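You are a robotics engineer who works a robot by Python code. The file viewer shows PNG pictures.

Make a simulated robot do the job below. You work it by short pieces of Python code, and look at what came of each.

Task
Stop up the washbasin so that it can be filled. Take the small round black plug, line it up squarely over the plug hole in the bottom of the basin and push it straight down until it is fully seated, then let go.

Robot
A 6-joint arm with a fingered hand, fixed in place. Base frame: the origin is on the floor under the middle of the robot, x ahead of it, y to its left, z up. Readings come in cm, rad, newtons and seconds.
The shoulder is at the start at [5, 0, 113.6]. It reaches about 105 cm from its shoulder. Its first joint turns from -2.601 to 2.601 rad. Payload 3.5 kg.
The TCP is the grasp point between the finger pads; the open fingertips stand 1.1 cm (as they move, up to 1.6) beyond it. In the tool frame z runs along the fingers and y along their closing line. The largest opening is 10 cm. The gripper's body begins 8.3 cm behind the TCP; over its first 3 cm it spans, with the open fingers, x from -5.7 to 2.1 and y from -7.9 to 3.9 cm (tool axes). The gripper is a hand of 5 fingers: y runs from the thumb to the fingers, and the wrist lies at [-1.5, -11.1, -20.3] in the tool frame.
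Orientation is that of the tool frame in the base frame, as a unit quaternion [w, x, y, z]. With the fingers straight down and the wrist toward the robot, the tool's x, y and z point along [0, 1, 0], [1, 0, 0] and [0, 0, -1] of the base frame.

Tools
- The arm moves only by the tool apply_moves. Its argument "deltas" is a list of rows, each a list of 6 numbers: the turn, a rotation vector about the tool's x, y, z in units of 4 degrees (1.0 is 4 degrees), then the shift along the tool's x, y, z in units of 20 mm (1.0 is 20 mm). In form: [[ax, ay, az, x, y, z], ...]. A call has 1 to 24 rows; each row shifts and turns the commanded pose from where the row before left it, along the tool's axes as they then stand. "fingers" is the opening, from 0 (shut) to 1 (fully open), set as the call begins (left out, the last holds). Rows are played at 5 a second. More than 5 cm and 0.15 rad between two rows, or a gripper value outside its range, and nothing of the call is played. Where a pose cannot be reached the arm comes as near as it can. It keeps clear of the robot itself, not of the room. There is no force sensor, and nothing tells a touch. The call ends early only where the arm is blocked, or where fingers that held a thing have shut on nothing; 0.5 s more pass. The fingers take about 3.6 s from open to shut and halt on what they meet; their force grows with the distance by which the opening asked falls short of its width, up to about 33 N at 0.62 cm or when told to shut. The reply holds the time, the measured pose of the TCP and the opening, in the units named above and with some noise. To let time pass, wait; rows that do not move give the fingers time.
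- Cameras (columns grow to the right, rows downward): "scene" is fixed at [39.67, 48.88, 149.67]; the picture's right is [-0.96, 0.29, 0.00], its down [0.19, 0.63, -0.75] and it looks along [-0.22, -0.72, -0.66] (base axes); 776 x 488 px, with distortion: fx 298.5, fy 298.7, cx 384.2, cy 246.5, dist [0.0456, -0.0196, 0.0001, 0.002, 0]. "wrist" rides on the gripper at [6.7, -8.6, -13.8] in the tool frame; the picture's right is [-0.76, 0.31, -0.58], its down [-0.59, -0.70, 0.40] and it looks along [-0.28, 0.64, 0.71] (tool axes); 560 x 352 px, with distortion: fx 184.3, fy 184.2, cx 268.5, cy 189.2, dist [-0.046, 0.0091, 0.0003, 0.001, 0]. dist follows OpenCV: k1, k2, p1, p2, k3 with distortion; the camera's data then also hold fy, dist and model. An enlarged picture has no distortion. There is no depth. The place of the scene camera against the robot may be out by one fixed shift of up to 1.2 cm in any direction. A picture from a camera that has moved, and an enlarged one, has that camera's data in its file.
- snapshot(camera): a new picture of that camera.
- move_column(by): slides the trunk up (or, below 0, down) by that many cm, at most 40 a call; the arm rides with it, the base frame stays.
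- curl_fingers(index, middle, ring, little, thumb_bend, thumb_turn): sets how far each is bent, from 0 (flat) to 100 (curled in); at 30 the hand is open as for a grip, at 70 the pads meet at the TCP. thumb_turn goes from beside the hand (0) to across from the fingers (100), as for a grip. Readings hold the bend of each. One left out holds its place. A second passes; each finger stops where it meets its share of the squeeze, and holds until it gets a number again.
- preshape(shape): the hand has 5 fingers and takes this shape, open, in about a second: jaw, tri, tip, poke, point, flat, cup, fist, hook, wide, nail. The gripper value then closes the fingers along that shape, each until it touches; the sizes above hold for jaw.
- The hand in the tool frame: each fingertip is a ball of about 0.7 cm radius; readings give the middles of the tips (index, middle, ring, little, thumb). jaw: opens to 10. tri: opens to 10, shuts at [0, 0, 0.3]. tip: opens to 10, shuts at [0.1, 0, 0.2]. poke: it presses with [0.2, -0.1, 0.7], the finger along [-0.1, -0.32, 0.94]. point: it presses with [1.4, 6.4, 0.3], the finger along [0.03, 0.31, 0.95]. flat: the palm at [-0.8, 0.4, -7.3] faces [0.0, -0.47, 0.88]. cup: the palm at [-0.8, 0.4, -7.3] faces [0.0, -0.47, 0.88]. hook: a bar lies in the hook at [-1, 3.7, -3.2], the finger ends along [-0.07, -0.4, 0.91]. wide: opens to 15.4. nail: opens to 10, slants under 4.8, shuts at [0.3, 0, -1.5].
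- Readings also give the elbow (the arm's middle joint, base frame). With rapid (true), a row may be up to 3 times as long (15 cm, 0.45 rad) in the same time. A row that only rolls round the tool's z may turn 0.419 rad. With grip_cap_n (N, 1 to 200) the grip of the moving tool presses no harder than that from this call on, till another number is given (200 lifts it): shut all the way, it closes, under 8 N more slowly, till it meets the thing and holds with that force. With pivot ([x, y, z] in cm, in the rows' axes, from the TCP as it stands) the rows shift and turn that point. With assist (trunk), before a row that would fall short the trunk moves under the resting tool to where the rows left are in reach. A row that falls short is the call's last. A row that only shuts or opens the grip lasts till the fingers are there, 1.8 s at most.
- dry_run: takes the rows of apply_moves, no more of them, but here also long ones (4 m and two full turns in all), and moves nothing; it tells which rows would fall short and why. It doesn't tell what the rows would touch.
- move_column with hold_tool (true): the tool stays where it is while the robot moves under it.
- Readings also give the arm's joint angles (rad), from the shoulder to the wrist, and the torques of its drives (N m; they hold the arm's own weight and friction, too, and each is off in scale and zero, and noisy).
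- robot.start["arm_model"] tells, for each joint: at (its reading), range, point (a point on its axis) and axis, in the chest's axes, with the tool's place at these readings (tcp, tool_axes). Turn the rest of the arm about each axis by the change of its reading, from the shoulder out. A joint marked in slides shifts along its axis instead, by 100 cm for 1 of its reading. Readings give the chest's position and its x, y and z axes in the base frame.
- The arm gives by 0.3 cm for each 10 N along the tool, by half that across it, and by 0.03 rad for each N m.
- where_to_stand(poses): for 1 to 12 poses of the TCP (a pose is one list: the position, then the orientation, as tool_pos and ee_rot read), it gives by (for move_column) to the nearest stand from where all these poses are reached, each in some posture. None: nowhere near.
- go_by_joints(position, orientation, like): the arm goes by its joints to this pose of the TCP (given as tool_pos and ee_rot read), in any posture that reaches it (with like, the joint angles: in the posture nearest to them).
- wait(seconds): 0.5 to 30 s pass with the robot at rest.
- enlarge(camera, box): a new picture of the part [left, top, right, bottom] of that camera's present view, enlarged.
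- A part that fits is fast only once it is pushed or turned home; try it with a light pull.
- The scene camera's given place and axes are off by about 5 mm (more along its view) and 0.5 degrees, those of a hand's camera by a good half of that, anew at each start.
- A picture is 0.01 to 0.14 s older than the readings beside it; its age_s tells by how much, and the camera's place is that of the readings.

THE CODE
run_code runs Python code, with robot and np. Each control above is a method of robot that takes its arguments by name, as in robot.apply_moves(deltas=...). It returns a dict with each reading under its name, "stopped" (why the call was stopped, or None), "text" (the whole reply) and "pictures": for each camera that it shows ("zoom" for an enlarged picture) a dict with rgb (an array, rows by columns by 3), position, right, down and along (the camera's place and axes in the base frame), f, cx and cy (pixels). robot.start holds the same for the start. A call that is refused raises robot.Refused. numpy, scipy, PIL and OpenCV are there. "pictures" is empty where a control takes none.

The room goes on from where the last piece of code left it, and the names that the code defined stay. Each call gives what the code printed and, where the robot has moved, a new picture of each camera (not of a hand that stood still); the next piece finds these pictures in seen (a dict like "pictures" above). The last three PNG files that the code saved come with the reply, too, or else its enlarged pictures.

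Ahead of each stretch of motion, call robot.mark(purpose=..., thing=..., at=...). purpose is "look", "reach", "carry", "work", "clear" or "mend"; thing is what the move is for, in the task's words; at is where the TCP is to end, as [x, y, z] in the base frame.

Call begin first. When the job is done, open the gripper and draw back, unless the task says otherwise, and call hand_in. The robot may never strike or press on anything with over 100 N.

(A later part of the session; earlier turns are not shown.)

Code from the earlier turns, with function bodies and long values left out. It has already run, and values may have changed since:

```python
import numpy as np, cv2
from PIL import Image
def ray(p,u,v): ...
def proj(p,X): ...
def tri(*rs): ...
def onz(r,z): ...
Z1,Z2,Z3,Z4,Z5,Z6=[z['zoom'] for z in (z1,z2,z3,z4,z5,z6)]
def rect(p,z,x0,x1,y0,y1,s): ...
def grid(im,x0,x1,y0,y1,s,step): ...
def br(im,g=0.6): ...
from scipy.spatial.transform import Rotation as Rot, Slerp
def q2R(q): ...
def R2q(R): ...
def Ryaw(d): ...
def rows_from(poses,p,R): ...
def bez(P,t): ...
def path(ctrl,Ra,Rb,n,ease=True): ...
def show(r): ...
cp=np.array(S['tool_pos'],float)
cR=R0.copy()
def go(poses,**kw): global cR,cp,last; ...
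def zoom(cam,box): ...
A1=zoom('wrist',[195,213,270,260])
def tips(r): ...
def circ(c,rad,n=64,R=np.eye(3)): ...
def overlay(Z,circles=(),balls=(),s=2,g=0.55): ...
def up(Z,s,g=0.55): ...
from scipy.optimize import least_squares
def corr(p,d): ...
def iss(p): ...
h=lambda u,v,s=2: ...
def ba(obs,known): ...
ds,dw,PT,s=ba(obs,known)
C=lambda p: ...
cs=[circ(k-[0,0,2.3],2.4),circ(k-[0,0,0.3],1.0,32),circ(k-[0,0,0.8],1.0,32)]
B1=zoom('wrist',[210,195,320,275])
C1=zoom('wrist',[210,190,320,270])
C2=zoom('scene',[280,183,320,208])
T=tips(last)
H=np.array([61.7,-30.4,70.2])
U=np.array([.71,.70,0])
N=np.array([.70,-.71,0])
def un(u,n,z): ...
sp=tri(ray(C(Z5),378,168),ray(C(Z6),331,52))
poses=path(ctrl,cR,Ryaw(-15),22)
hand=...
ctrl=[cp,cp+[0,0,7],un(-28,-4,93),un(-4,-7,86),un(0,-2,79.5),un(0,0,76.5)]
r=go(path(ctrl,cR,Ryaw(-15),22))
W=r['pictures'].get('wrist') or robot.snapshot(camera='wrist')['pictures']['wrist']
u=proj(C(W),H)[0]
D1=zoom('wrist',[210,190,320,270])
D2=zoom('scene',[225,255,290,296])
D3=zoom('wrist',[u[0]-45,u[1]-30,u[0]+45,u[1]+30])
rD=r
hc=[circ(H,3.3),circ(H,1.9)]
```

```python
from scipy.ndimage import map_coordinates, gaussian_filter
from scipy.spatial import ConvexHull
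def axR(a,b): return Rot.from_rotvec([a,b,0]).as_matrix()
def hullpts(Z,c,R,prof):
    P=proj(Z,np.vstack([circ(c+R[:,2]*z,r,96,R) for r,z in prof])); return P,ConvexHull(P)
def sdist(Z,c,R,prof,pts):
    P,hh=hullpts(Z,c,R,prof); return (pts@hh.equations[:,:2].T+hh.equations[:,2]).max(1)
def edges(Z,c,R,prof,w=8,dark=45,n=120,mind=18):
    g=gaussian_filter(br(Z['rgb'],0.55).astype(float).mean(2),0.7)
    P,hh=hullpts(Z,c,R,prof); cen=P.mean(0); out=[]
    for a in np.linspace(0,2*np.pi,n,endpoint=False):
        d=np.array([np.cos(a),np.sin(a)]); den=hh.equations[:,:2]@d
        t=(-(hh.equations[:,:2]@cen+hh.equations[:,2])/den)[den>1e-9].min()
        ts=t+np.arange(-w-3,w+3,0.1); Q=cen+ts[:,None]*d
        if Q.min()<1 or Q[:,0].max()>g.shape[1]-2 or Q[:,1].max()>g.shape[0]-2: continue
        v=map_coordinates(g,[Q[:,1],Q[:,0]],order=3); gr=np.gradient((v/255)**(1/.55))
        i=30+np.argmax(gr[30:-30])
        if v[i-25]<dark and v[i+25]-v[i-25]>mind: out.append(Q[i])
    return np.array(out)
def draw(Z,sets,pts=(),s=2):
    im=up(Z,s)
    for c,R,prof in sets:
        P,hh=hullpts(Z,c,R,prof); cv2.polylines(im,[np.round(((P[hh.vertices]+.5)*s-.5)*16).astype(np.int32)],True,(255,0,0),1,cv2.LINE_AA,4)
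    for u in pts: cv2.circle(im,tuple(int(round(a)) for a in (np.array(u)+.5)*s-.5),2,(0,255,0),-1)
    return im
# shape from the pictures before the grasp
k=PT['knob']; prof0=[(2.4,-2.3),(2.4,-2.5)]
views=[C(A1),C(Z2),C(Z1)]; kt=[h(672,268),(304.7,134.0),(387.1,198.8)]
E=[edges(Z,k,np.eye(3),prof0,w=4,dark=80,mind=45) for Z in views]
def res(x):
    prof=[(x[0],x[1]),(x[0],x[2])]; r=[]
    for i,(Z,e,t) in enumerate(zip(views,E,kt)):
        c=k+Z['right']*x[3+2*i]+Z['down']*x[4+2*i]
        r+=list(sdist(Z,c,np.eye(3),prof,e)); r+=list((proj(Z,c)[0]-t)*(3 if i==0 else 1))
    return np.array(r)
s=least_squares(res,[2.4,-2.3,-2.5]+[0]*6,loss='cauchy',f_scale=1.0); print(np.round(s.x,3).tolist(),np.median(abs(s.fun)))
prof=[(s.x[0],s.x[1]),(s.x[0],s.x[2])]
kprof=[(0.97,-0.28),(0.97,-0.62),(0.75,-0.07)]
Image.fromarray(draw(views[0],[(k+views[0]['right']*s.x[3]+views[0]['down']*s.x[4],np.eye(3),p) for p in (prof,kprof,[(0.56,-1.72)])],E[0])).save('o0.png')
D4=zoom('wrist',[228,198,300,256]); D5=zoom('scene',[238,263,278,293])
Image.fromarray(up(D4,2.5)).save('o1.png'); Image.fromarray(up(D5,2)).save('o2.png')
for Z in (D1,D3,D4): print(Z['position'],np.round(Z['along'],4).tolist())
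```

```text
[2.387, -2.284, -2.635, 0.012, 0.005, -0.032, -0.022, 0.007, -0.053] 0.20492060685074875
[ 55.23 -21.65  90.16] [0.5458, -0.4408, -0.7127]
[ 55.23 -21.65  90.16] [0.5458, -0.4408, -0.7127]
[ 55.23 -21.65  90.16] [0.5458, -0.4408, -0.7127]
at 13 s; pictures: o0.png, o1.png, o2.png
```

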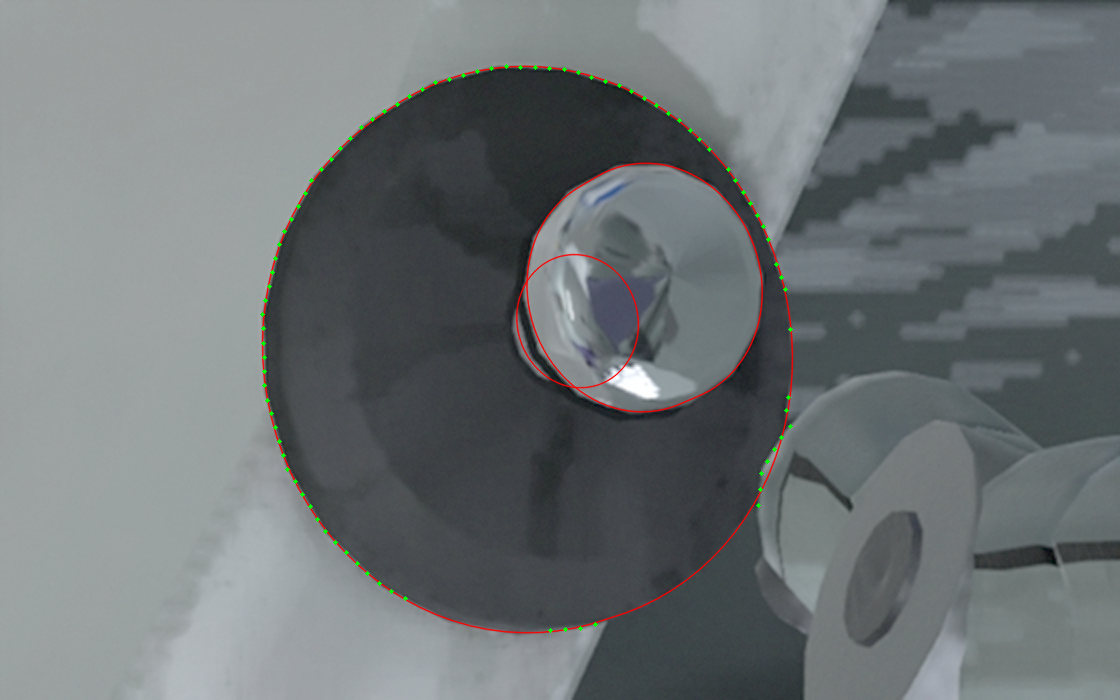

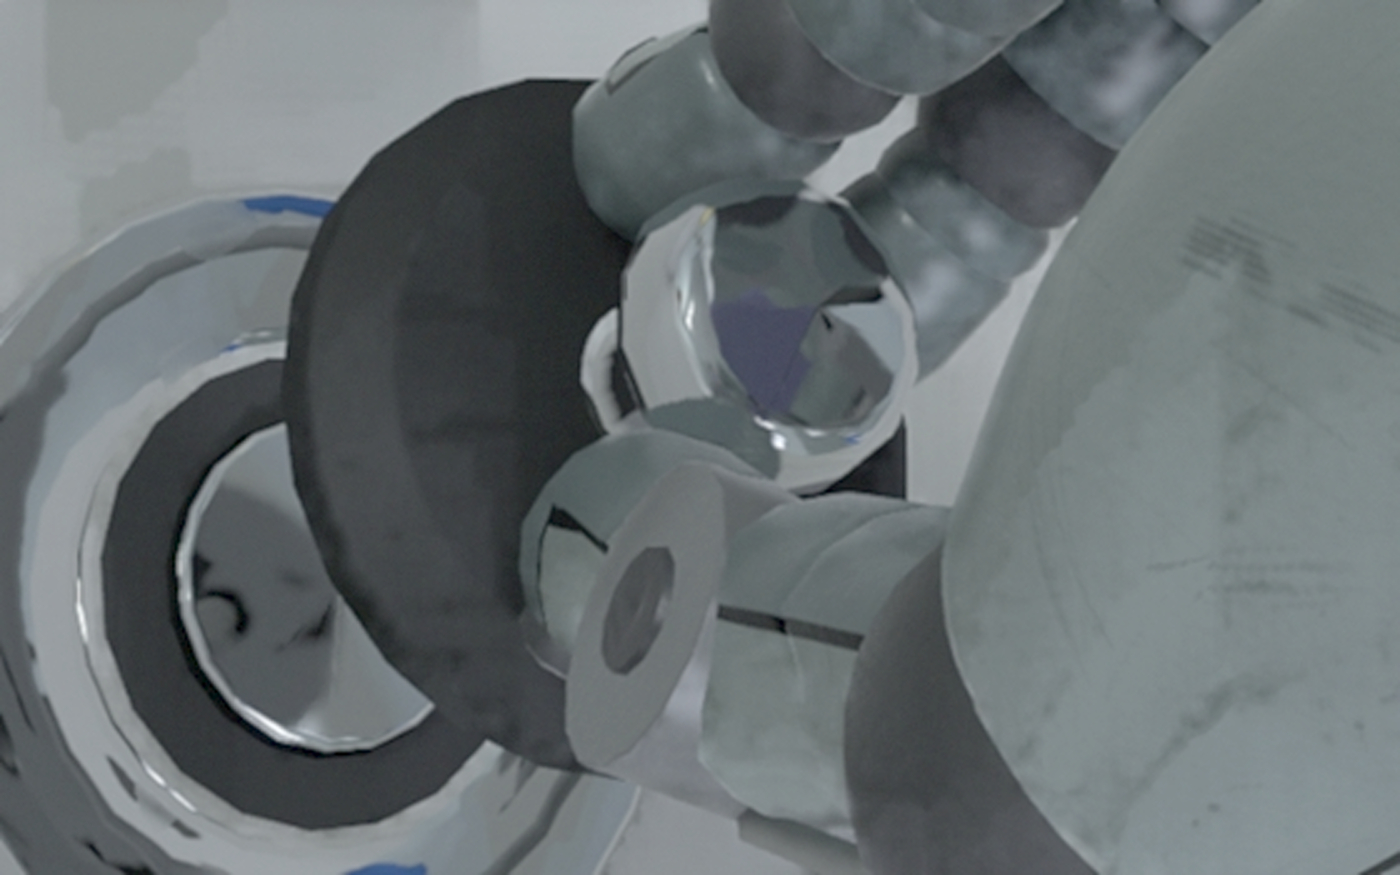

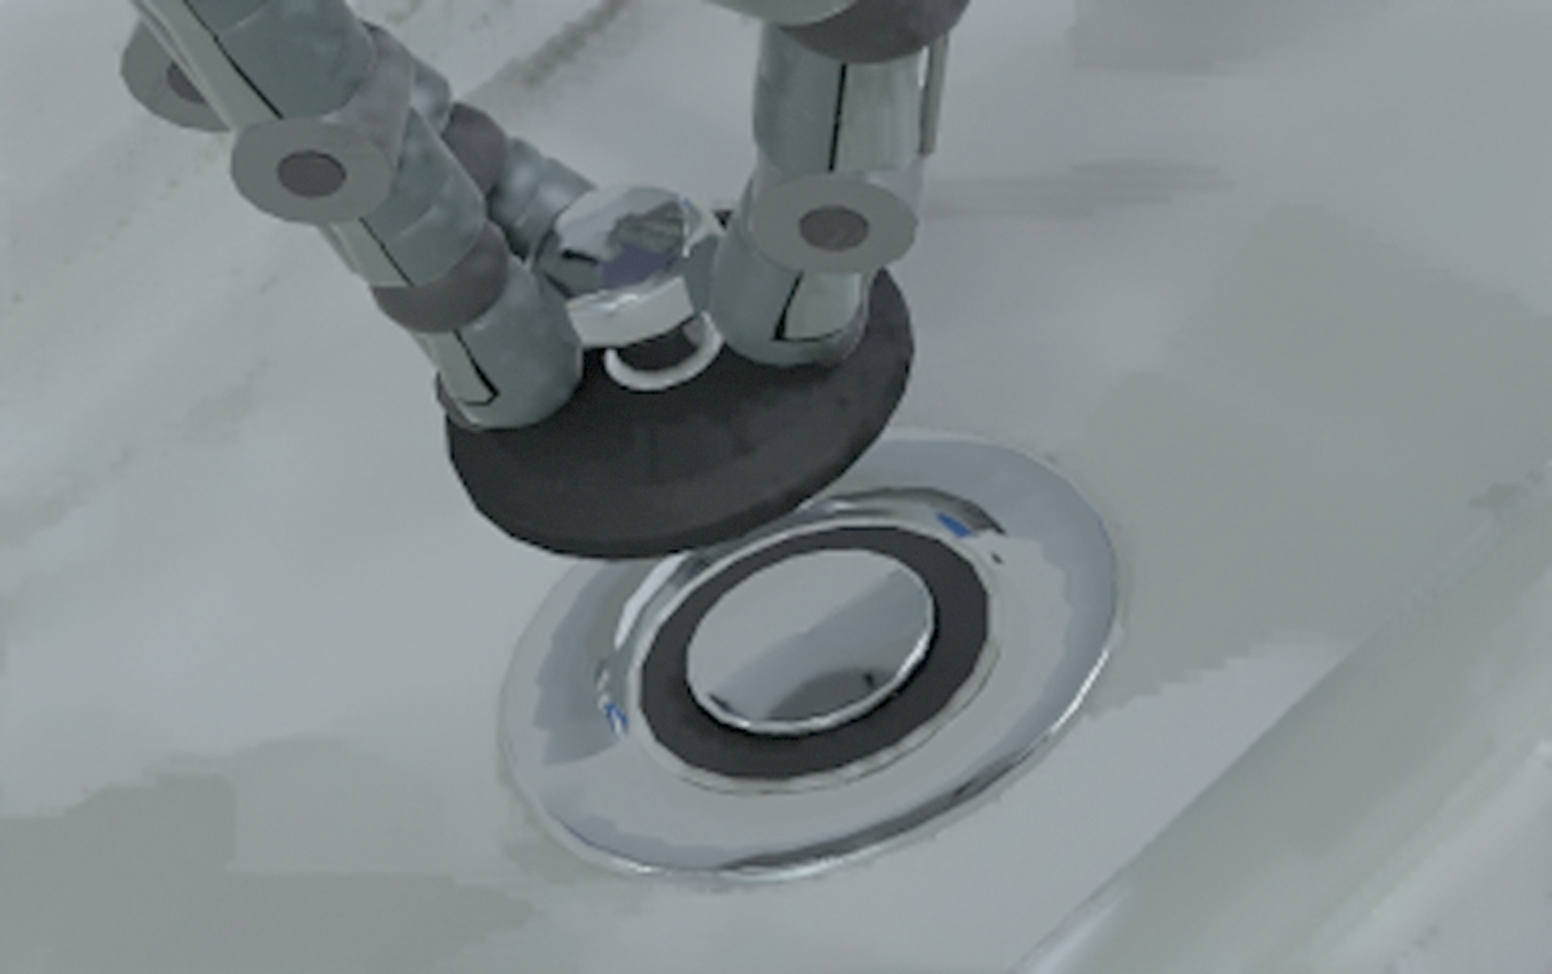

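```python
def fitplug(Z,c0,ab0=(0,0),knob=None,depth_sd=1.0,w=(14,6,3),dark=85,mind=35):
    x=np.r_[c0,ab0]; v=(c0-Z['position']); v/=np.linalg.norm(v)
    for ww in w:
        e=edges(Z,x[:3],axR(*x[3:]),prof,w=ww,dark=dark,mind=mind,n=200)
        def res(x):
            r=list(sdist(Z,x[:3],axR(*x[3:]),prof,e))+[(x[:3]-c0)@v/depth_sd]
            if knob is not None: r+=list(proj(Z,x[:3])[0]-knob)*4
            return np.array(r)
        s=least_squares(res,x,loss='soft_l1' if ww>6 else 'cauchy',f_scale=1.0); x=s.x
    return x[:3],axR(*x[3:]),e,x[3:],np.median(abs(s.fun))
c0=np.array(rD['tool_pos'])+[0,0,0.8]
cw,Rw,ew,ab,m=fitplug(C(D4),c0,knob=h(818,305,2.5)); print('wrist',cw,np.round(Rw[:,2],3).tolist(),np.degrees(ab),m)
c2,R2,e2,ab2,m=fitplug(C(D5),cw,ab,depth_sd=0.01); print('scene',c2,np.round(R2[:,2],3).tolist(),np.degrees(ab2),m)
print('bottom centres',cw+Rw[:,2]*-2.46,c2+R2[:,2]*-2.46)
def fitring(Z,c0,rad=1.85,w=(6,3),fixr=False):
    x=np.r_[c0[:2],c0[2] if fixr else rad]
    f=(lambda x:(x,rad)) if fixr else (lambda x:(np.r_[x[:2],c0[2]],x[2]))
    for ww in w:
        c,r_=f(x); e=edges(Z,c,np.eye(3),[(r_,0)],w=ww,dark=85,mind=45,n=160)
        s=least_squares(lambda x:sdist(Z,f(x)[0],np.eye(3),[(f(x)[1],0)],e),x,loss='cauchy'); x=s.x
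    return *f(x),e,np.median(abs(s.fun))
RG={}
for nm,Z in (('Z3',Z3),('Z4',Z4),('D5',D5),('D3',D3),('D1',D1),('D4',D4)):
    c,r_,e,m=fitring(C(Z),H+([0.05,-0.15,0] if nm in('D3','D1','D4') else [0,0,0])); RG[nm]=(c,r_,e); print(nm,c,round(r_,3),len(e),m)
Image.fromarray(draw(C(D4),[(cw,Rw,p) for p in (prof,kprof,[(0.56,-1.72)])]+[(RG['D4'][0],np.eye(3),[(RG['D4'][1],0)])],np.vstack([ew,RG['D4'][2]]))).save('o0.png')
Image.fromarray(draw(C(D5),[(c2,R2,p) for p in (prof,kprof,[(0.56,-1.72)])]+[(RG['D5'][0],np.eye(3),[(RG['D5'][1],0)])],np.vstack([e2,RG['D5'][2]]))).save('o1.png')
```

```text
wrist [ 61.94 -30.4   77.15] [0.007, 0.02, 1.0] [-1.13  0.41] 0.2682359721082115
scene [ 61.96 -30.35  77.1 ] [0.004, 0.05, 0.999] [-2.88  0.25] 0.48066628211989837
bottom centres [ 61.92 -30.45  74.69] [ 61.95 -30.47  74.64]
Z3 [ 61.74 -30.44  70.2 ] 1.884 154 0.10230317591523352
Z4 [ 61.72 -30.4   70.2 ] 1.885 160 0.16835138725645038
D5 [ 61.73 -30.38  70.2 ] 1.886 160 0.25502240913161245
D3 [ 61.71 -30.58  70.2 ] 1.868 98 0.2936214190565636
D1 [ 61.72 -30.58  70.2 ] 1.865 99 0.21755705760429578
D4 [ 61.72 -30.58  70.2 ] 1.867 98 0.3003376973013303
at 13 s; pictures: o0.png, o1.png
```

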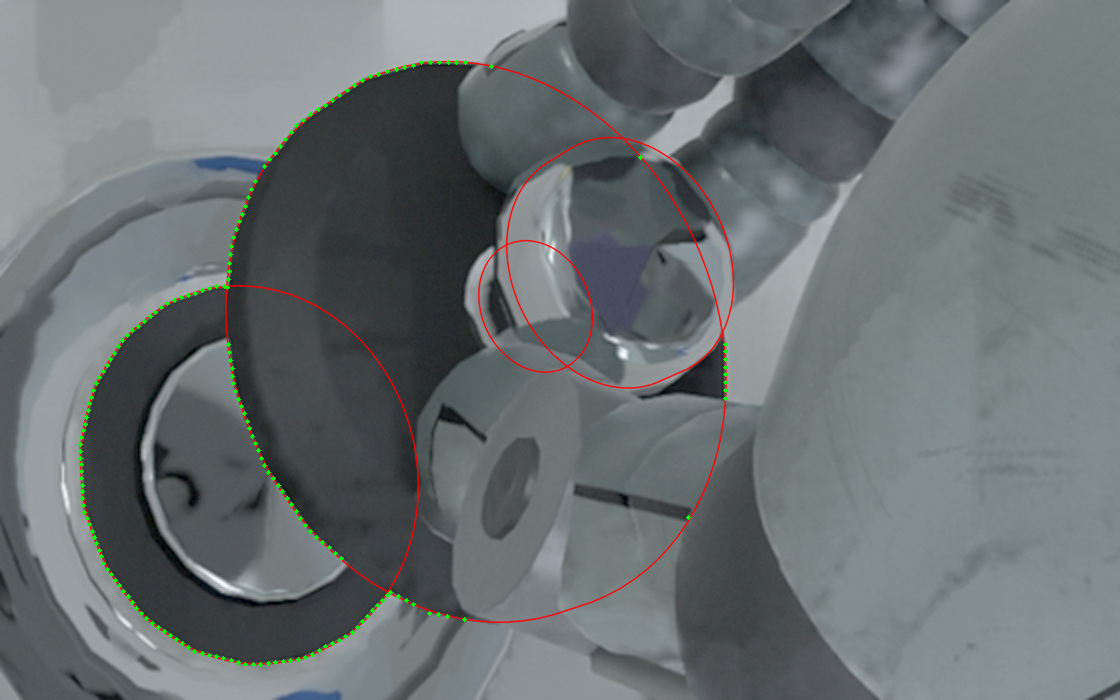

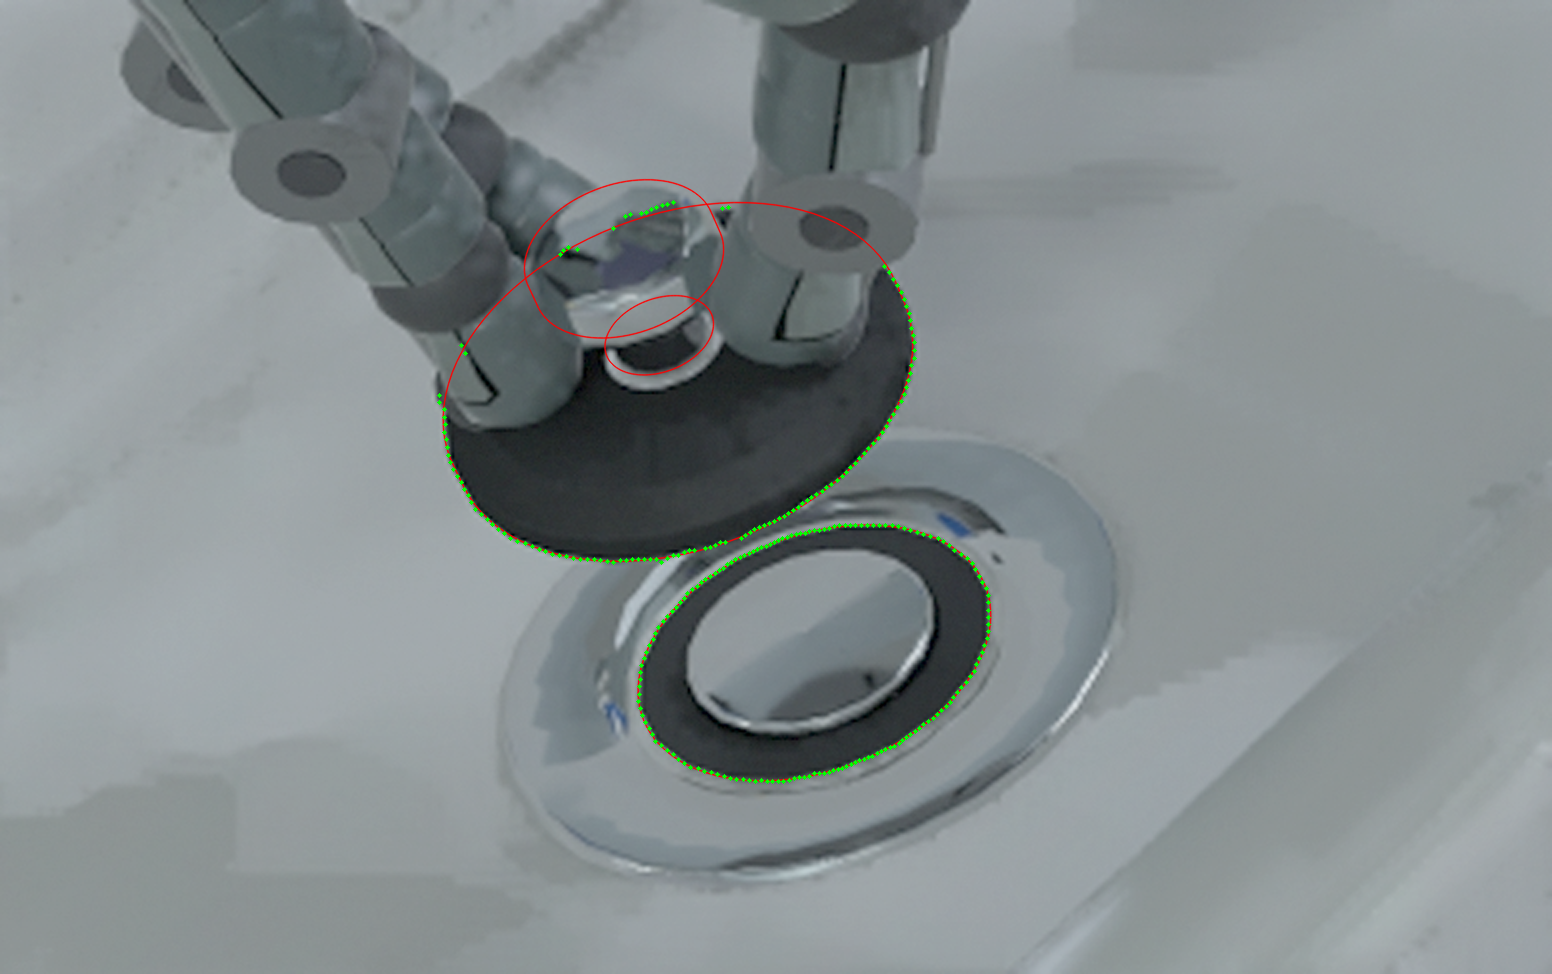

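```python
def edges_b(Z,c,R,pf,w=6,n=90):
    # bright part against the dark disc
    g=gaussian_filter(br(Z['rgb'],0.55).astype(float).mean(2),0.7)
    P,hh=hullpts(Z,c,R,pf); cen=P.mean(0); out=[]
    for a in np.linspace(0,2*np.pi,n,endpoint=False):
        d=np.array([np.cos(a),np.sin(a)]); den=hh.equations[:,:2]@d
        t=(-(hh.equations[:,:2]@cen+hh.equations[:,2])/den)[den>1e-9].min()
        ts=t+np.arange(-w-3,w+3,0.1); Q=cen+ts[:,None]*d
        v=map_coordinates(g,[Q[:,1],Q[:,0]],order=3); gr=-np.gradient((v/255)**(1/.55))
        i=30+np.argmax(gr[30:-30])
        if v[i+20]<75 and v[i-20]-v[i+20]>35: out.append(Q[i])
    return np.array(out).reshape(-1,2)
V=[(C(A1),0,k),(C(B1),0,k+[-0.04,0.02,0]),(C(Z2),0,k),(C(Z1),0,k),(C(D4),1,cw),(C(D5),1,c2)]
x=np.r_[2.387,-2.284,2.387,-2.635, 0.97,-0.3,-0.7, 0.58,-1.82, 0,0,-0.03,0.005, np.zeros(3*len(V))]
def unpack(x,i):
    Z,j,c=V[i]; return Z,c+x[13+3*i:16+3*i],axR(*x[9+2*j:11+2*j]),[[(x[0],x[1]),(x[2],x[3])],[(x[4],x[5]),(x[4],x[6]),(0.75,x[5]+0.2)],[(x[7],x[8])]]
for it,w in enumerate((4,2.5,2)):
    EE=[]
    for i in range(len(V)):
        Z,c,R,pf=unpack(x,i); e=edges(Z,c,R,pf[0],w=w+1,dark=85,mind=35,n=160); e=e[sdist(Z,c,R,pf[1],e)>2]
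        e3=edges_b(Z,c,R,pf[2],w); e3=e3[sdist(Z,c,R,pf[1],e3)>2.5]
        EE.append([e,edges_b(Z,c,R,pf[1],w),e3])
    def res(x):
        r=[(x[0]-2.387)*300,(x[1]+2.284)*300]
        for i in range(len(V)):
            Z,c,R,pf=unpack(x,i)
            for p_,e in zip(pf,EE[i]):
                if len(e): r+=list(sdist(Z,c,R,p_,e))
        return np.r_[r,x[13:]*3]
    s=least_squares(res,x,loss='cauchy',f_scale=0.7,max_nfev=25); x=s.x
    print(np.round(x[:9],3).tolist(),'rest tilt',np.degrees(x[9:11]),'held tilt',np.degrees(x[11:13]),np.median(abs(s.fun)))
XS=x.copy()
for i in range(len(V)):
    Z,c,R,pf=unpack(x,i); print(i,c,'disc',c-2.46*R[:,2])
for n_,i in enumerate((0,4,5)):
    Z,c,R,pf=unpack(x,i); Image.fromarray(draw(Z,[(c,R,p_) for p_ in pf],np.vstack(EE[i]))).save(f'o{n_}.png')
```

```text
[2.387, -2.284, 2.397, -2.622, 0.966, -0.303, -0.762, 0.507, -1.921] rest tilt [0.1  0.04] held tilt [-0.92  0.47] 0.28135266106959733
[2.387, -2.284, 2.397, -2.621, 0.967, -0.304, -0.761, 0.495, -1.943] rest tilt [ 0.09 -0.01] held tilt [-0.84  0.51] 0.2759852538293899
[2.387, -2.284, 2.397, -2.621, 0.968, -0.308, -0.758, 0.493, -1.946] rest tilt [ 0.11 -0.03] held tilt [-0.85  0.48] 0.28759746662137786
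0 [ 42.44 -58.14  86.61] disc [ 42.44 -58.13  84.15]
1 [ 42.38 -58.12  86.63] disc [ 42.39 -58.12  84.17]
2 [ 42.45 -58.07  86.62] disc [ 42.45 -58.07  84.16]
3 [ 42.43 -58.05  86.72] disc [ 42.43 -58.04  84.26]
4 [ 61.93 -30.41  77.17] disc [ 61.91 -30.45  74.71]
5 [ 62.   -30.53  76.94] disc [ 61.98 -30.56  74.48]
at 13 s; pictures: o0.png, o1.png, o2.png
```

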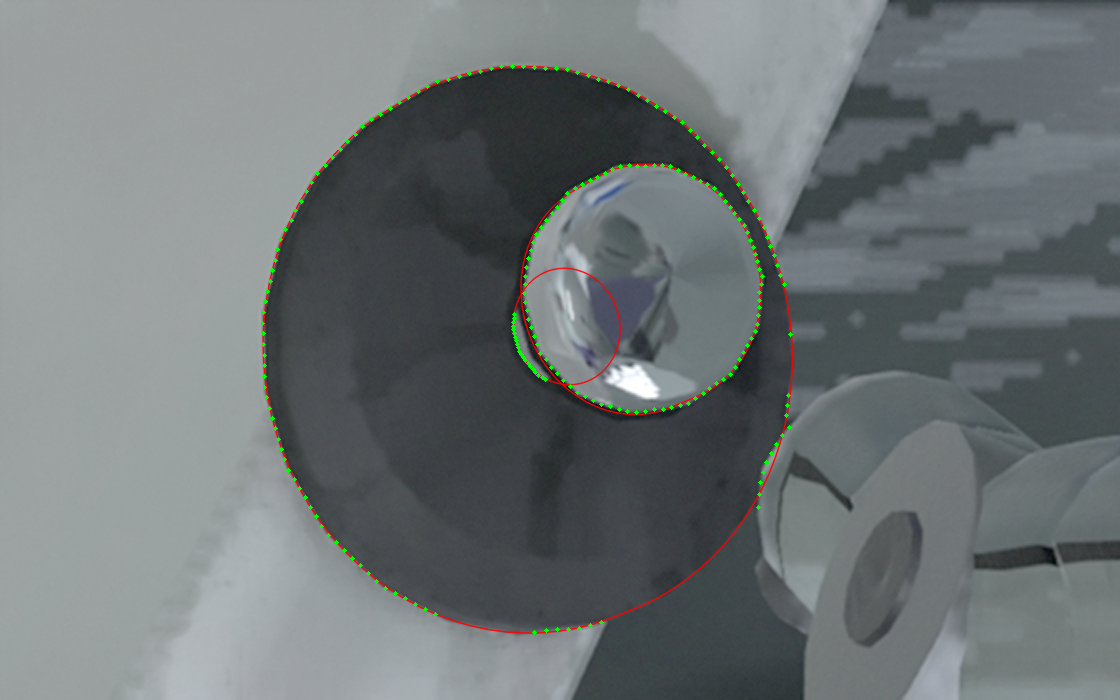

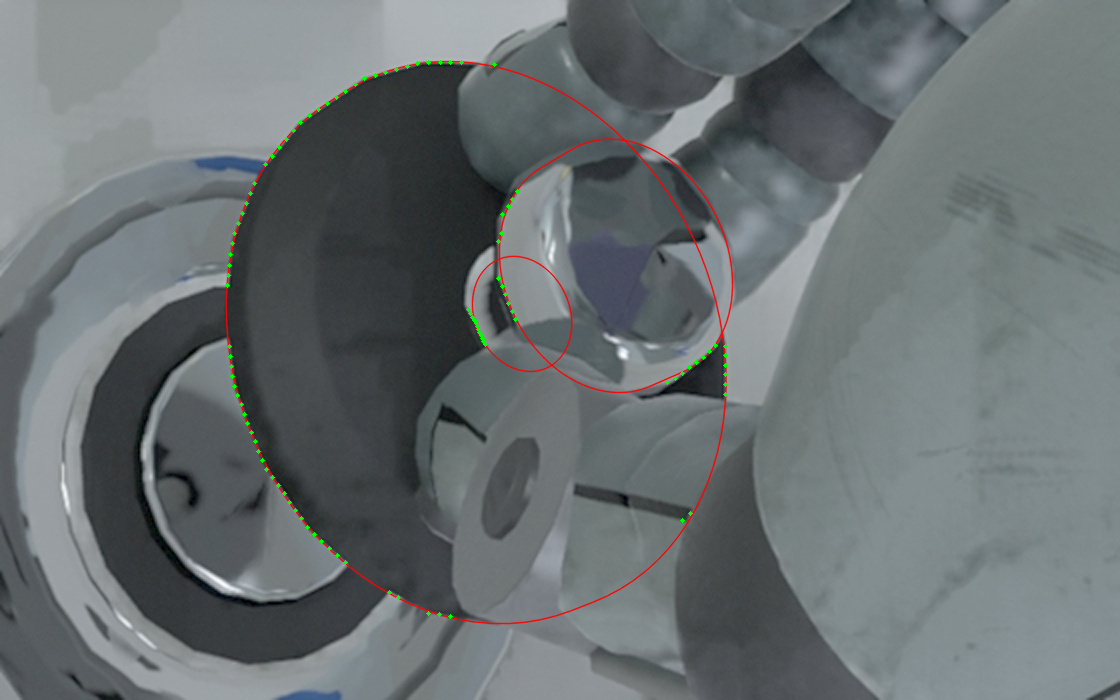

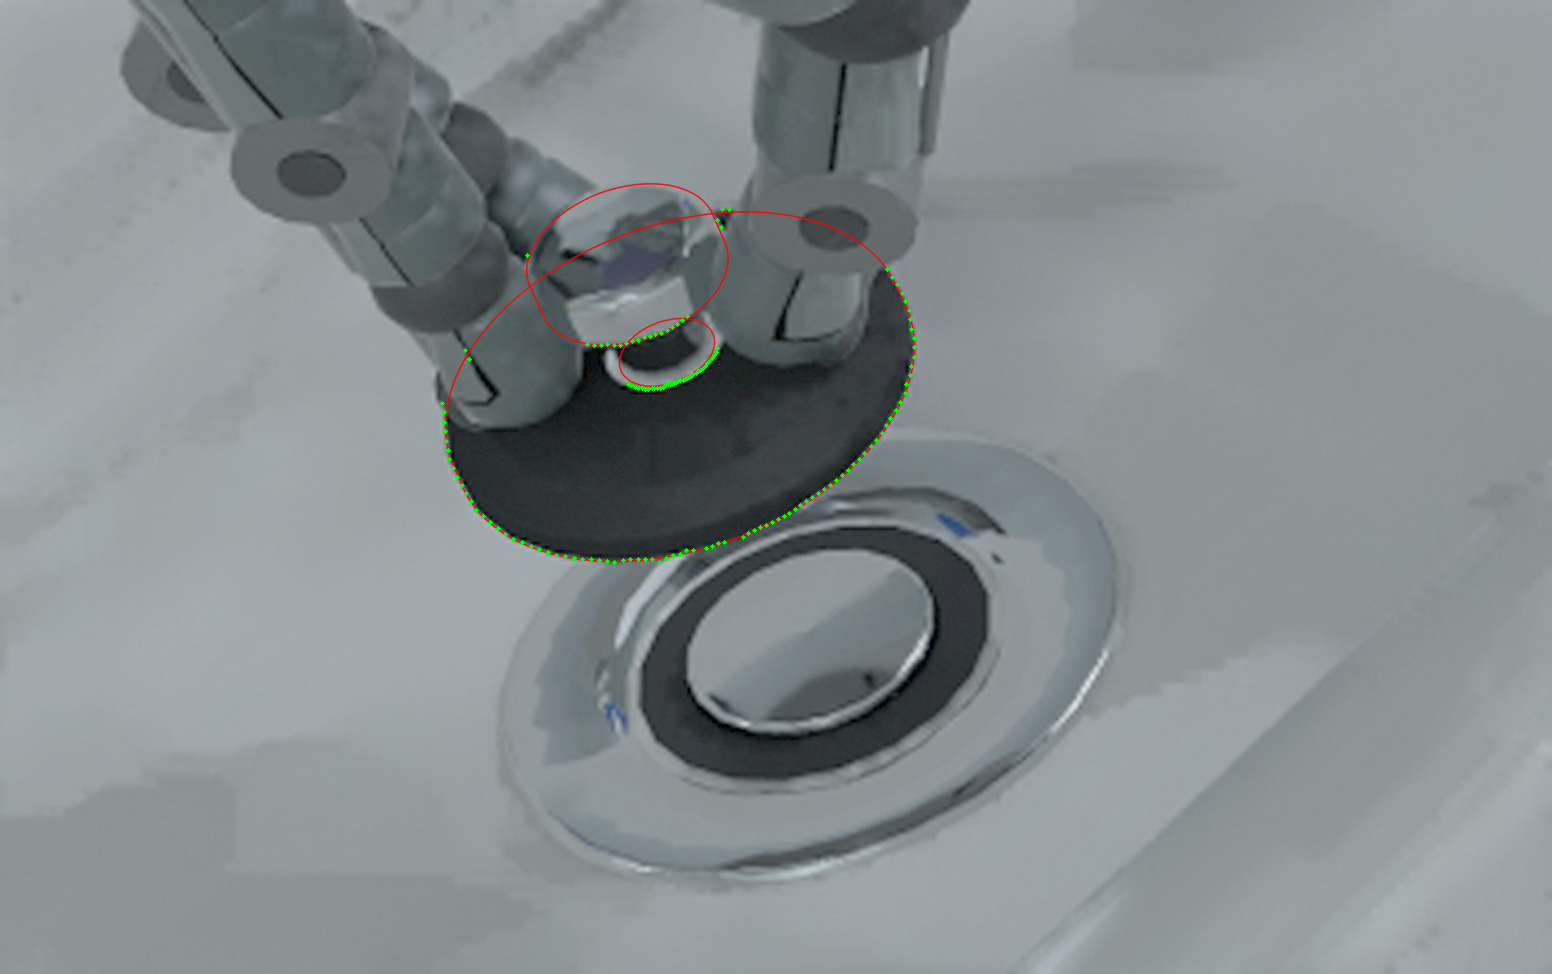

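```python
prof=[(2.387,-2.284),(2.397,-2.621)]; kprof=[(0.968,-0.308),(0.968,-0.74),(0.75,-0.1)]
c,r_,e,m=fitring(C(D3),RG['D3'][0],1.885,fixr=True); print('hole by size',c,m)
H=np.array([61.77,-30.63,70.03])
disc=np.array([61.91,-30.45,74.71])
dR=axR(np.radians(0.9),np.radians(-0.4))
off=disc-np.array(rD['tool_pos'])
tgt=cp+np.r_[H[:2]-disc[:2],-3.3]+off-dR@off
robot.mark(purpose='carry',thing='small round black plug',at=tgt.tolist())
r=go(path([cp,tgt+[0,0,1.6],tgt],cR,dR@cR,6))
def look(r):
    Zw=zoom('wrist',[215,190,305,268]); Zs=zoom('scene',[238,266,278,296])
    c0=np.array(r['tool_pos'])+look.off
    cw,Rw,ew,ab,m=fitplug(C(Zw),c0,w=(10,5,3)); look.off=cw-np.array(r['tool_pos'])
    print('wrist: knob',cw,'disc',cw-2.46*Rw[:,2],'tilt',np.degrees(ab),'in hand',look.off,round(m,2))
    c2,R2,e2,ab2,m=fitplug(C(Zs),cw,ab,depth_sd=0.01,w=(8,4,2))
    print('scene: disc',c2-2.46*R2[:,2],'tilt',np.degrees(ab2),'px',proj(C(Zs),c2-2.46*R2[:,2])[0],round(m,2))
    ring=[(H,np.eye(3),[(1.885,0)]),(H,np.eye(3),[(3.3,0.1)])]
    Image.fromarray(draw(C(Zw),[(cw,Rw,prof),(cw,Rw,kprof)]+ring)).save('o0.png')
    Image.fromarray(draw(C(Zs),[(c2,R2,prof)]+ring,s=1.5)).save('o1.png')
    looks.append((Zw,Zs,cw,Rw,c2,R2,r)); return Zw,Zs
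looks=[]; look.off=np.array([0.03,-0.19,0.72])
E1,E2=look(r)
```

```text
hole by size [ 61.78 -30.66  70.01] 0.2911981386485962
stopped None
t 14.4
tool_pos [61.67, -30.45, 73.12]
ee_rot [-0.007, 0.794, 0.608, 0.007]
opening 1.1
bend [66.0, 67.0, 100.0, 100.0, 65.0, 100.0]
fingertips [[0.82, 1.16, 0.24], [-0.76, 1.05, 0.36], [-2.21, -1.92, -5.57], [-3.23, -1.68, -6.35], [-0.16, -1.54, 0.33]]
joint angles [0.574, 1.215, 0.0, 0.098, 0.344, -0.627, -0.524]
joint torques [-0.17, 17.26, 0.78, -10.0, 0.28, 0.85, 0.05]
chest position [0.01, -0.03, 113.53]
cmd [ 61.55 -30.61  73.2 ] [-0.0041, 0.7933, 0.6087, 0.0076]
wrist: knob [ 61.2  -30.66  73.26] disc [ 61.95 -30.76  70.92] tilt [ -2.29 -17.88] in hand [-0.47 -0.21  0.14] 0.64
scene: disc [ 61.99 -31.13  70.72] tilt [-18.95 -10.18] px [388.59 241.87] 0.34
at 14 s; pictures: scene, wrist, o0.png, o1.png
```

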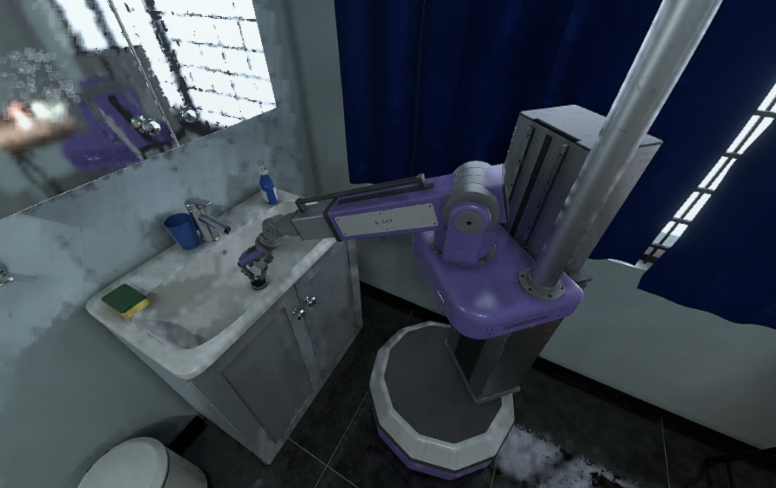

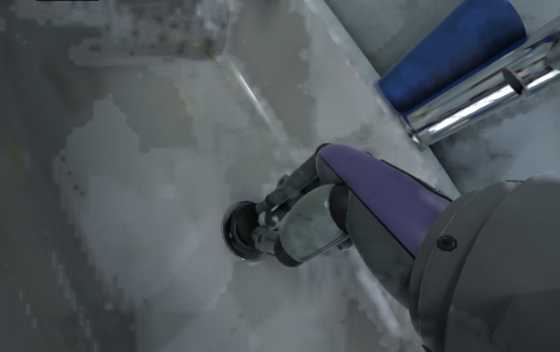

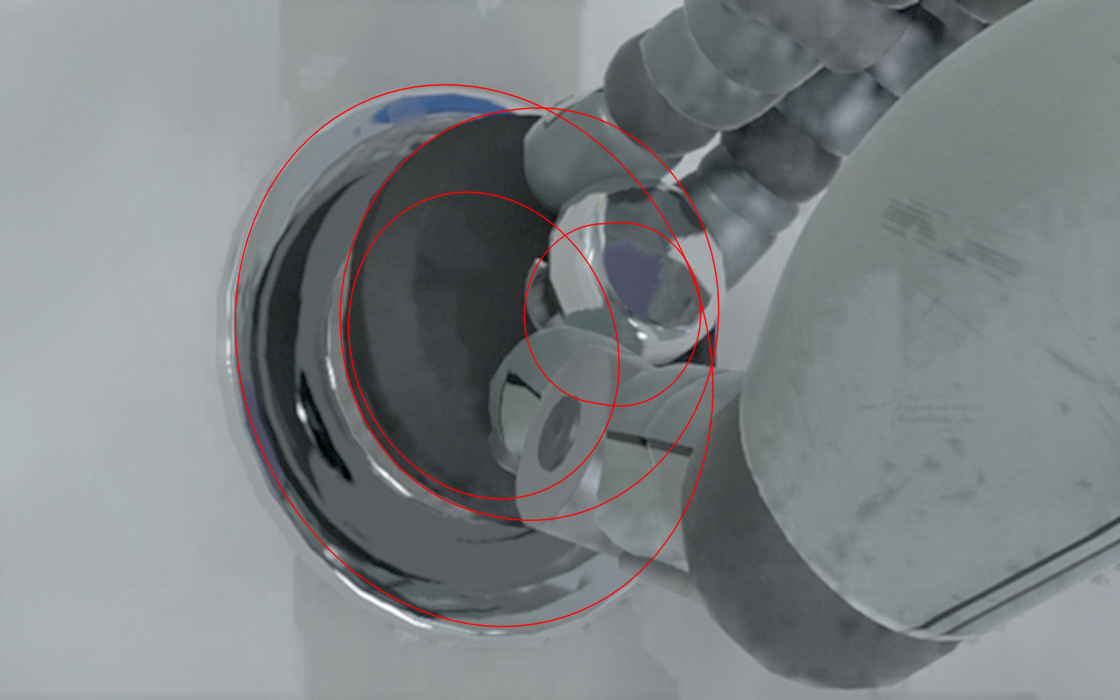

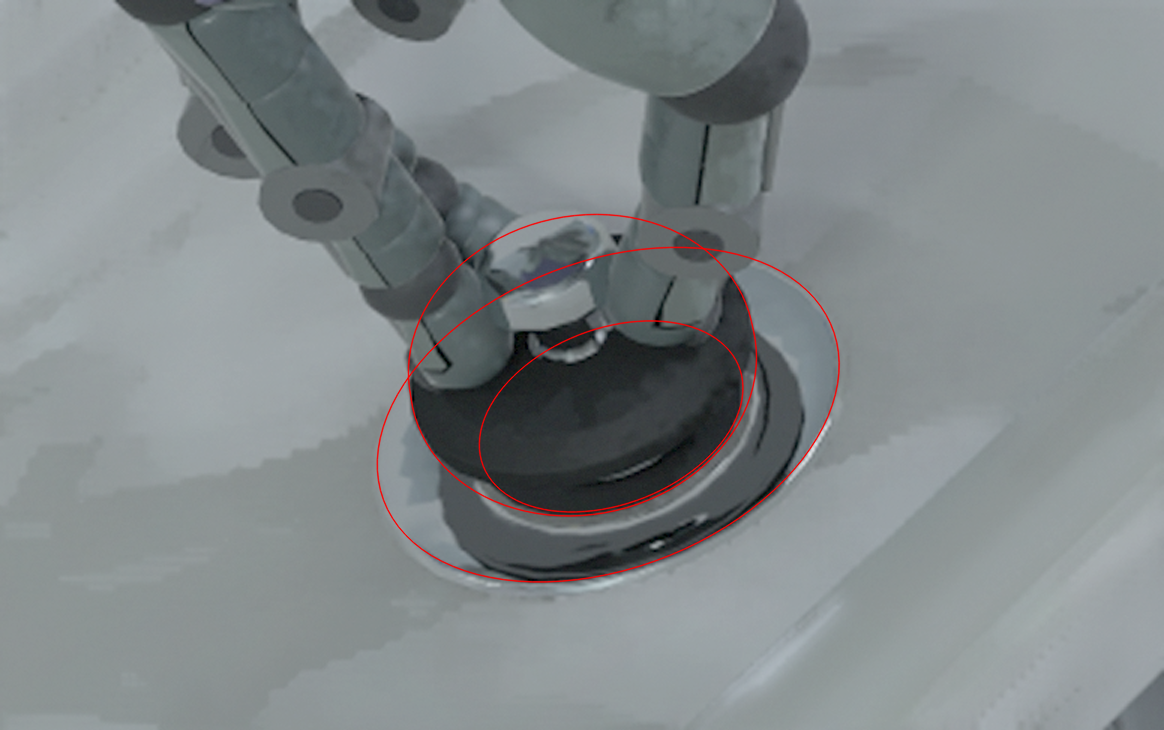

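```python
def camR(Z): return np.stack([Z['right'],Z['down'],Z['along']],1)
Zr,cr,Rr,_=unpack(XS,4)
c_cam=camR(Zr).T@(cr-Zr['position']); R_cam=camR(Zr).T@Rr
def held(Z): Z=C(Z); return Z['position']+camR(Z)@c_cam, camR(Z)@R_cam
c,R=held(E1); print('knob',c,'disc',c-2.46*R[:,2],np.round(R[:,2],3).tolist())
ring=[(H,np.eye(3),[(1.885,0)]),(H,np.eye(3),[(3.3,-0.15)])]
Image.fromarray(draw(C(E1),[(c,R,prof),(c,R,kprof)]+ring)).save('o0.png')
Image.fromarray(draw(C(E2),[(c,R,prof),(c,R,kprof)]+ring,s=1.5)).save('o1.png')
Image.fromarray(np.vstack([draw(C(Z3),[(H+[0.14,0.3,0],np.eye(3),p[2]) for p in ring]),draw(C(D3),ring)])).save('o2.png')
```

```text
knob [ 61.7  -30.59  73.87] disc [ 61.68 -30.58  71.41] [0.005, -0.004, 1.0]
at 14 s; pictures: o0.png, o1.png, o2.png
```

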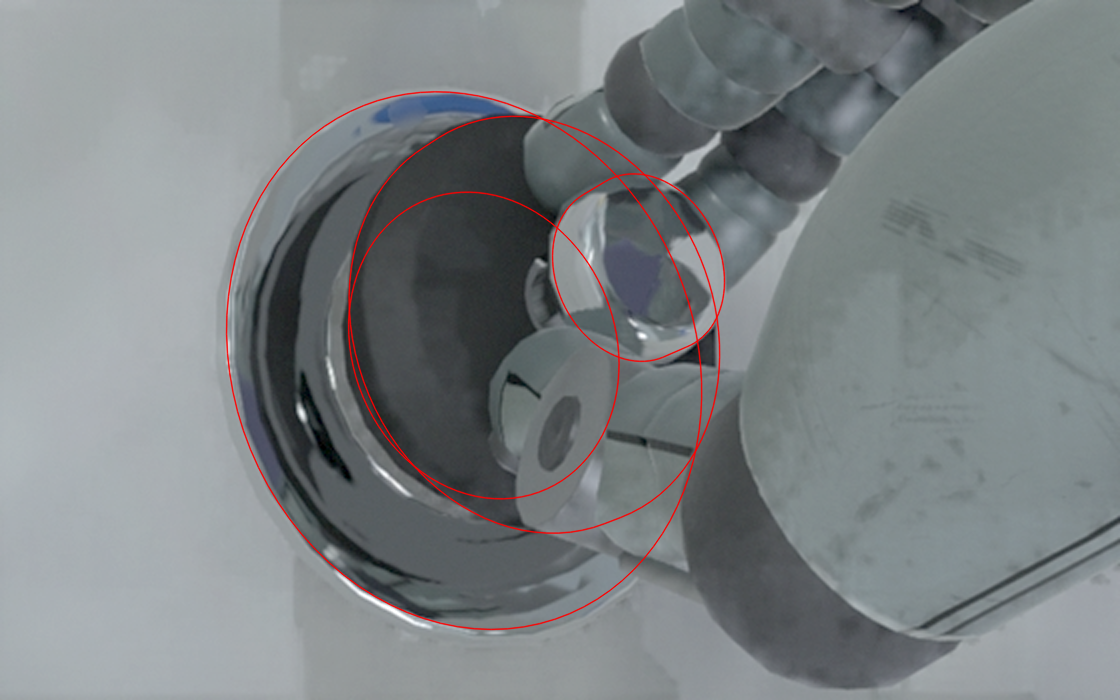

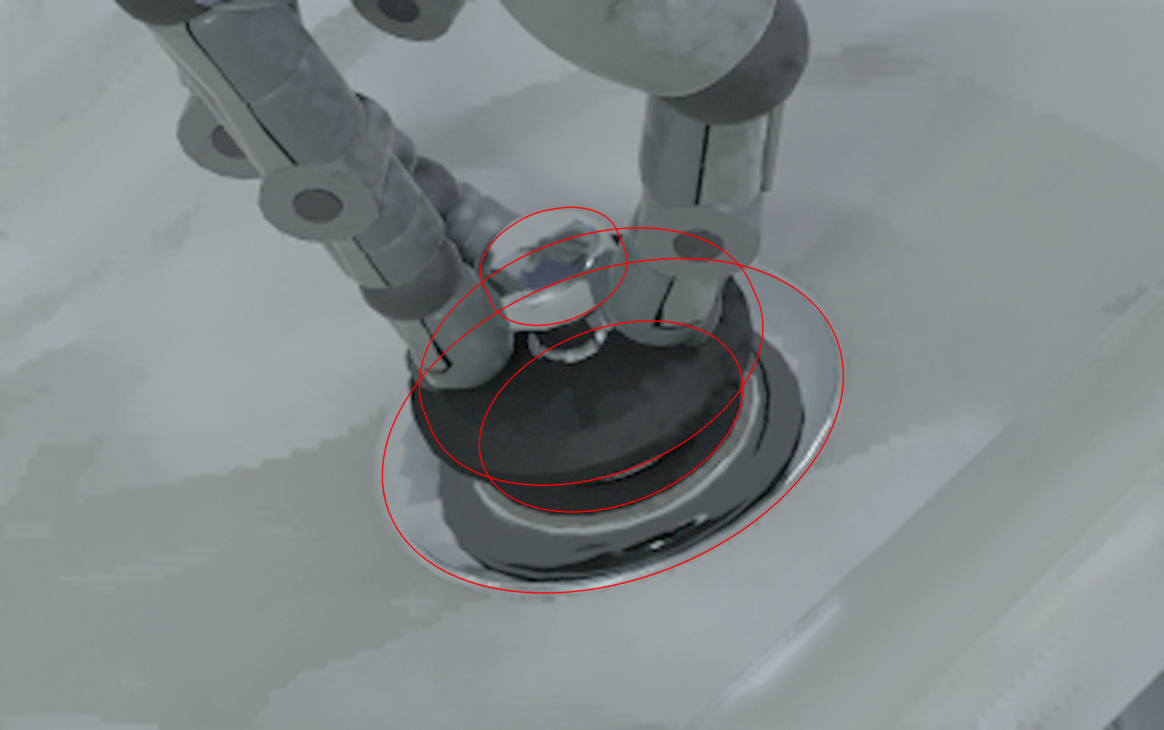

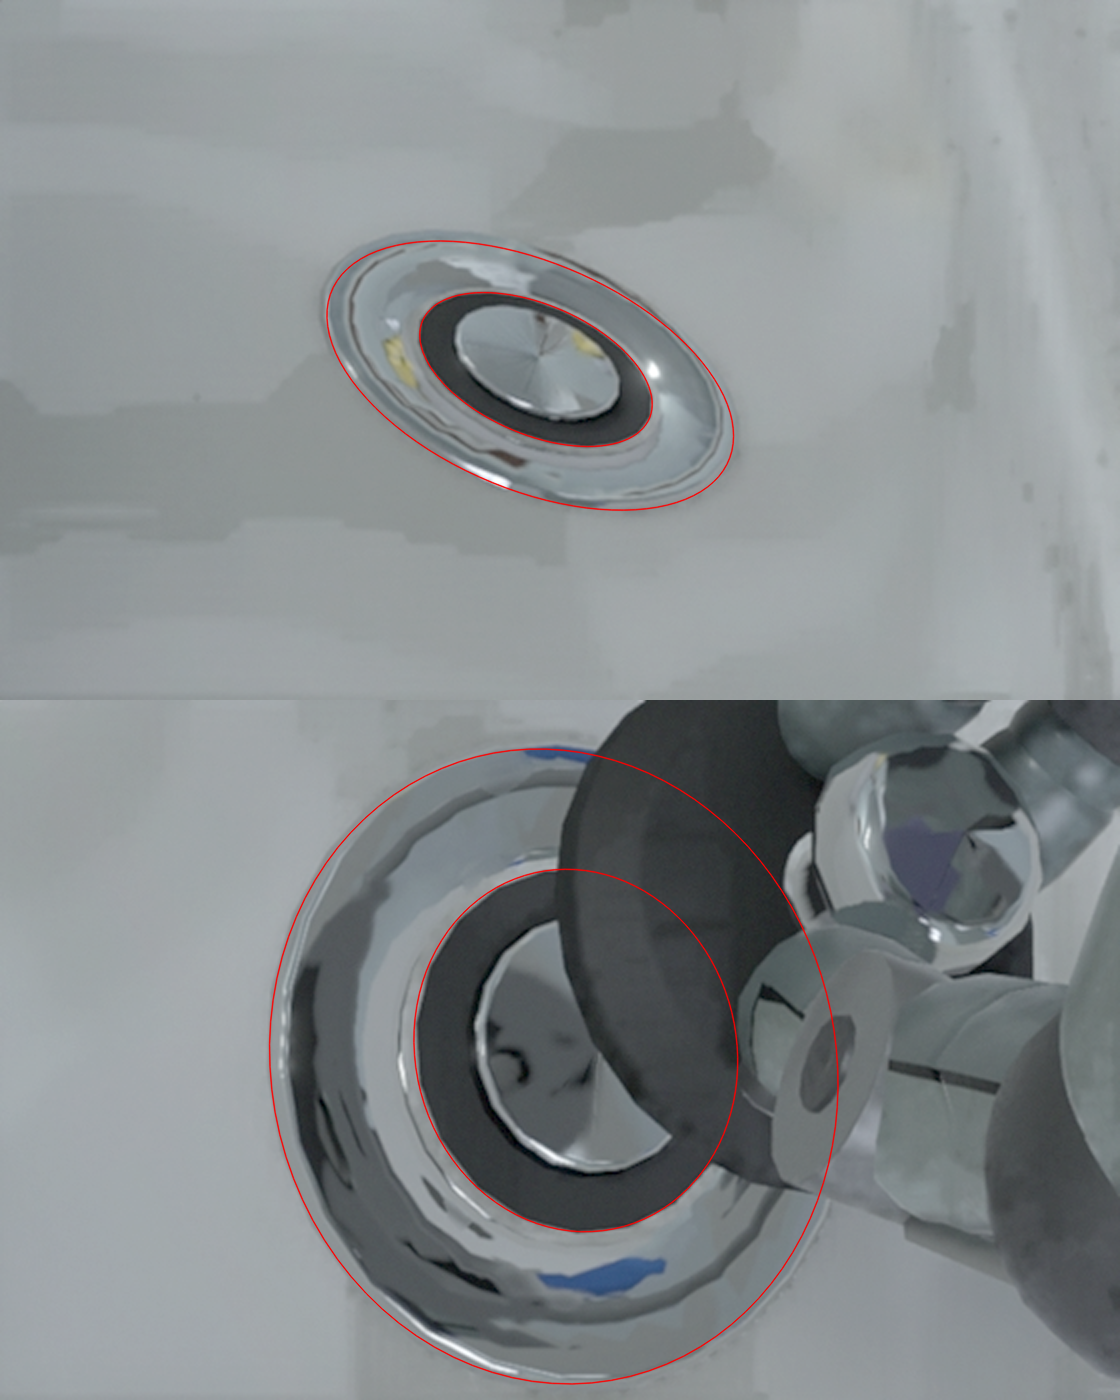

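```python
def look(r):
    Zw=zoom('wrist',[215,186,305,264]); Zs=zoom('scene',[238,266,278,296])
    c,R=held(Zw); print('rigid-prediction knob',c,'disc',c-2.46*R[:,2])
    ring=[(H,np.eye(3),[(3.3,-0.05)])]
    Image.fromarray(draw(C(Zw),[(c,R,prof),(c,R,kprof)]+ring)).save('o0.png')
    Image.fromarray(up(Zs,1.5)).save('o1.png')
    looks.append((Zw,Zs,r)); return Zw,Zs
tgt=cp+[0.02,0,-1.4]
robot.mark(purpose='work',thing='small round black plug',at=(cp+[0,0,-2.2]).tolist())
r=go(path([cp,tgt],cR,cR,6))
F1,F2=look(r)
```

```text
stopped None
t 15.7
tool_pos [61.63, -30.43, 71.96]
ee_rot [-0.006, 0.794, 0.608, 0.007]
opening 1.05
bend [66.0, 67.0, 100.0, 100.0, 64.0, 100.0]
fingertips [[0.82, 1.16, 0.24], [-0.76, 1.05, 0.36], [-2.21, -1.92, -5.57], [-3.23, -1.68, -6.35], [-0.05, -1.49, 0.32]]
joint angles [0.574, 1.196, 0.0, 0.101, 0.354, -0.607, -0.536]
joint torques [-0.38, 13.23, 0.9, -7.03, -0.12, 0.53, 0.04]
chest position [-0.03, -0.01, 113.54]
cmd [ 61.57 -30.61  71.8 ] [-0.0041, 0.7933, 0.6087, 0.0076]
rigid-prediction knob [ 61.72 -30.7   72.63] disc [ 61.72 -30.69  70.17]
at 16 s; pictures: scene, wrist, o0.png, o1.png
```

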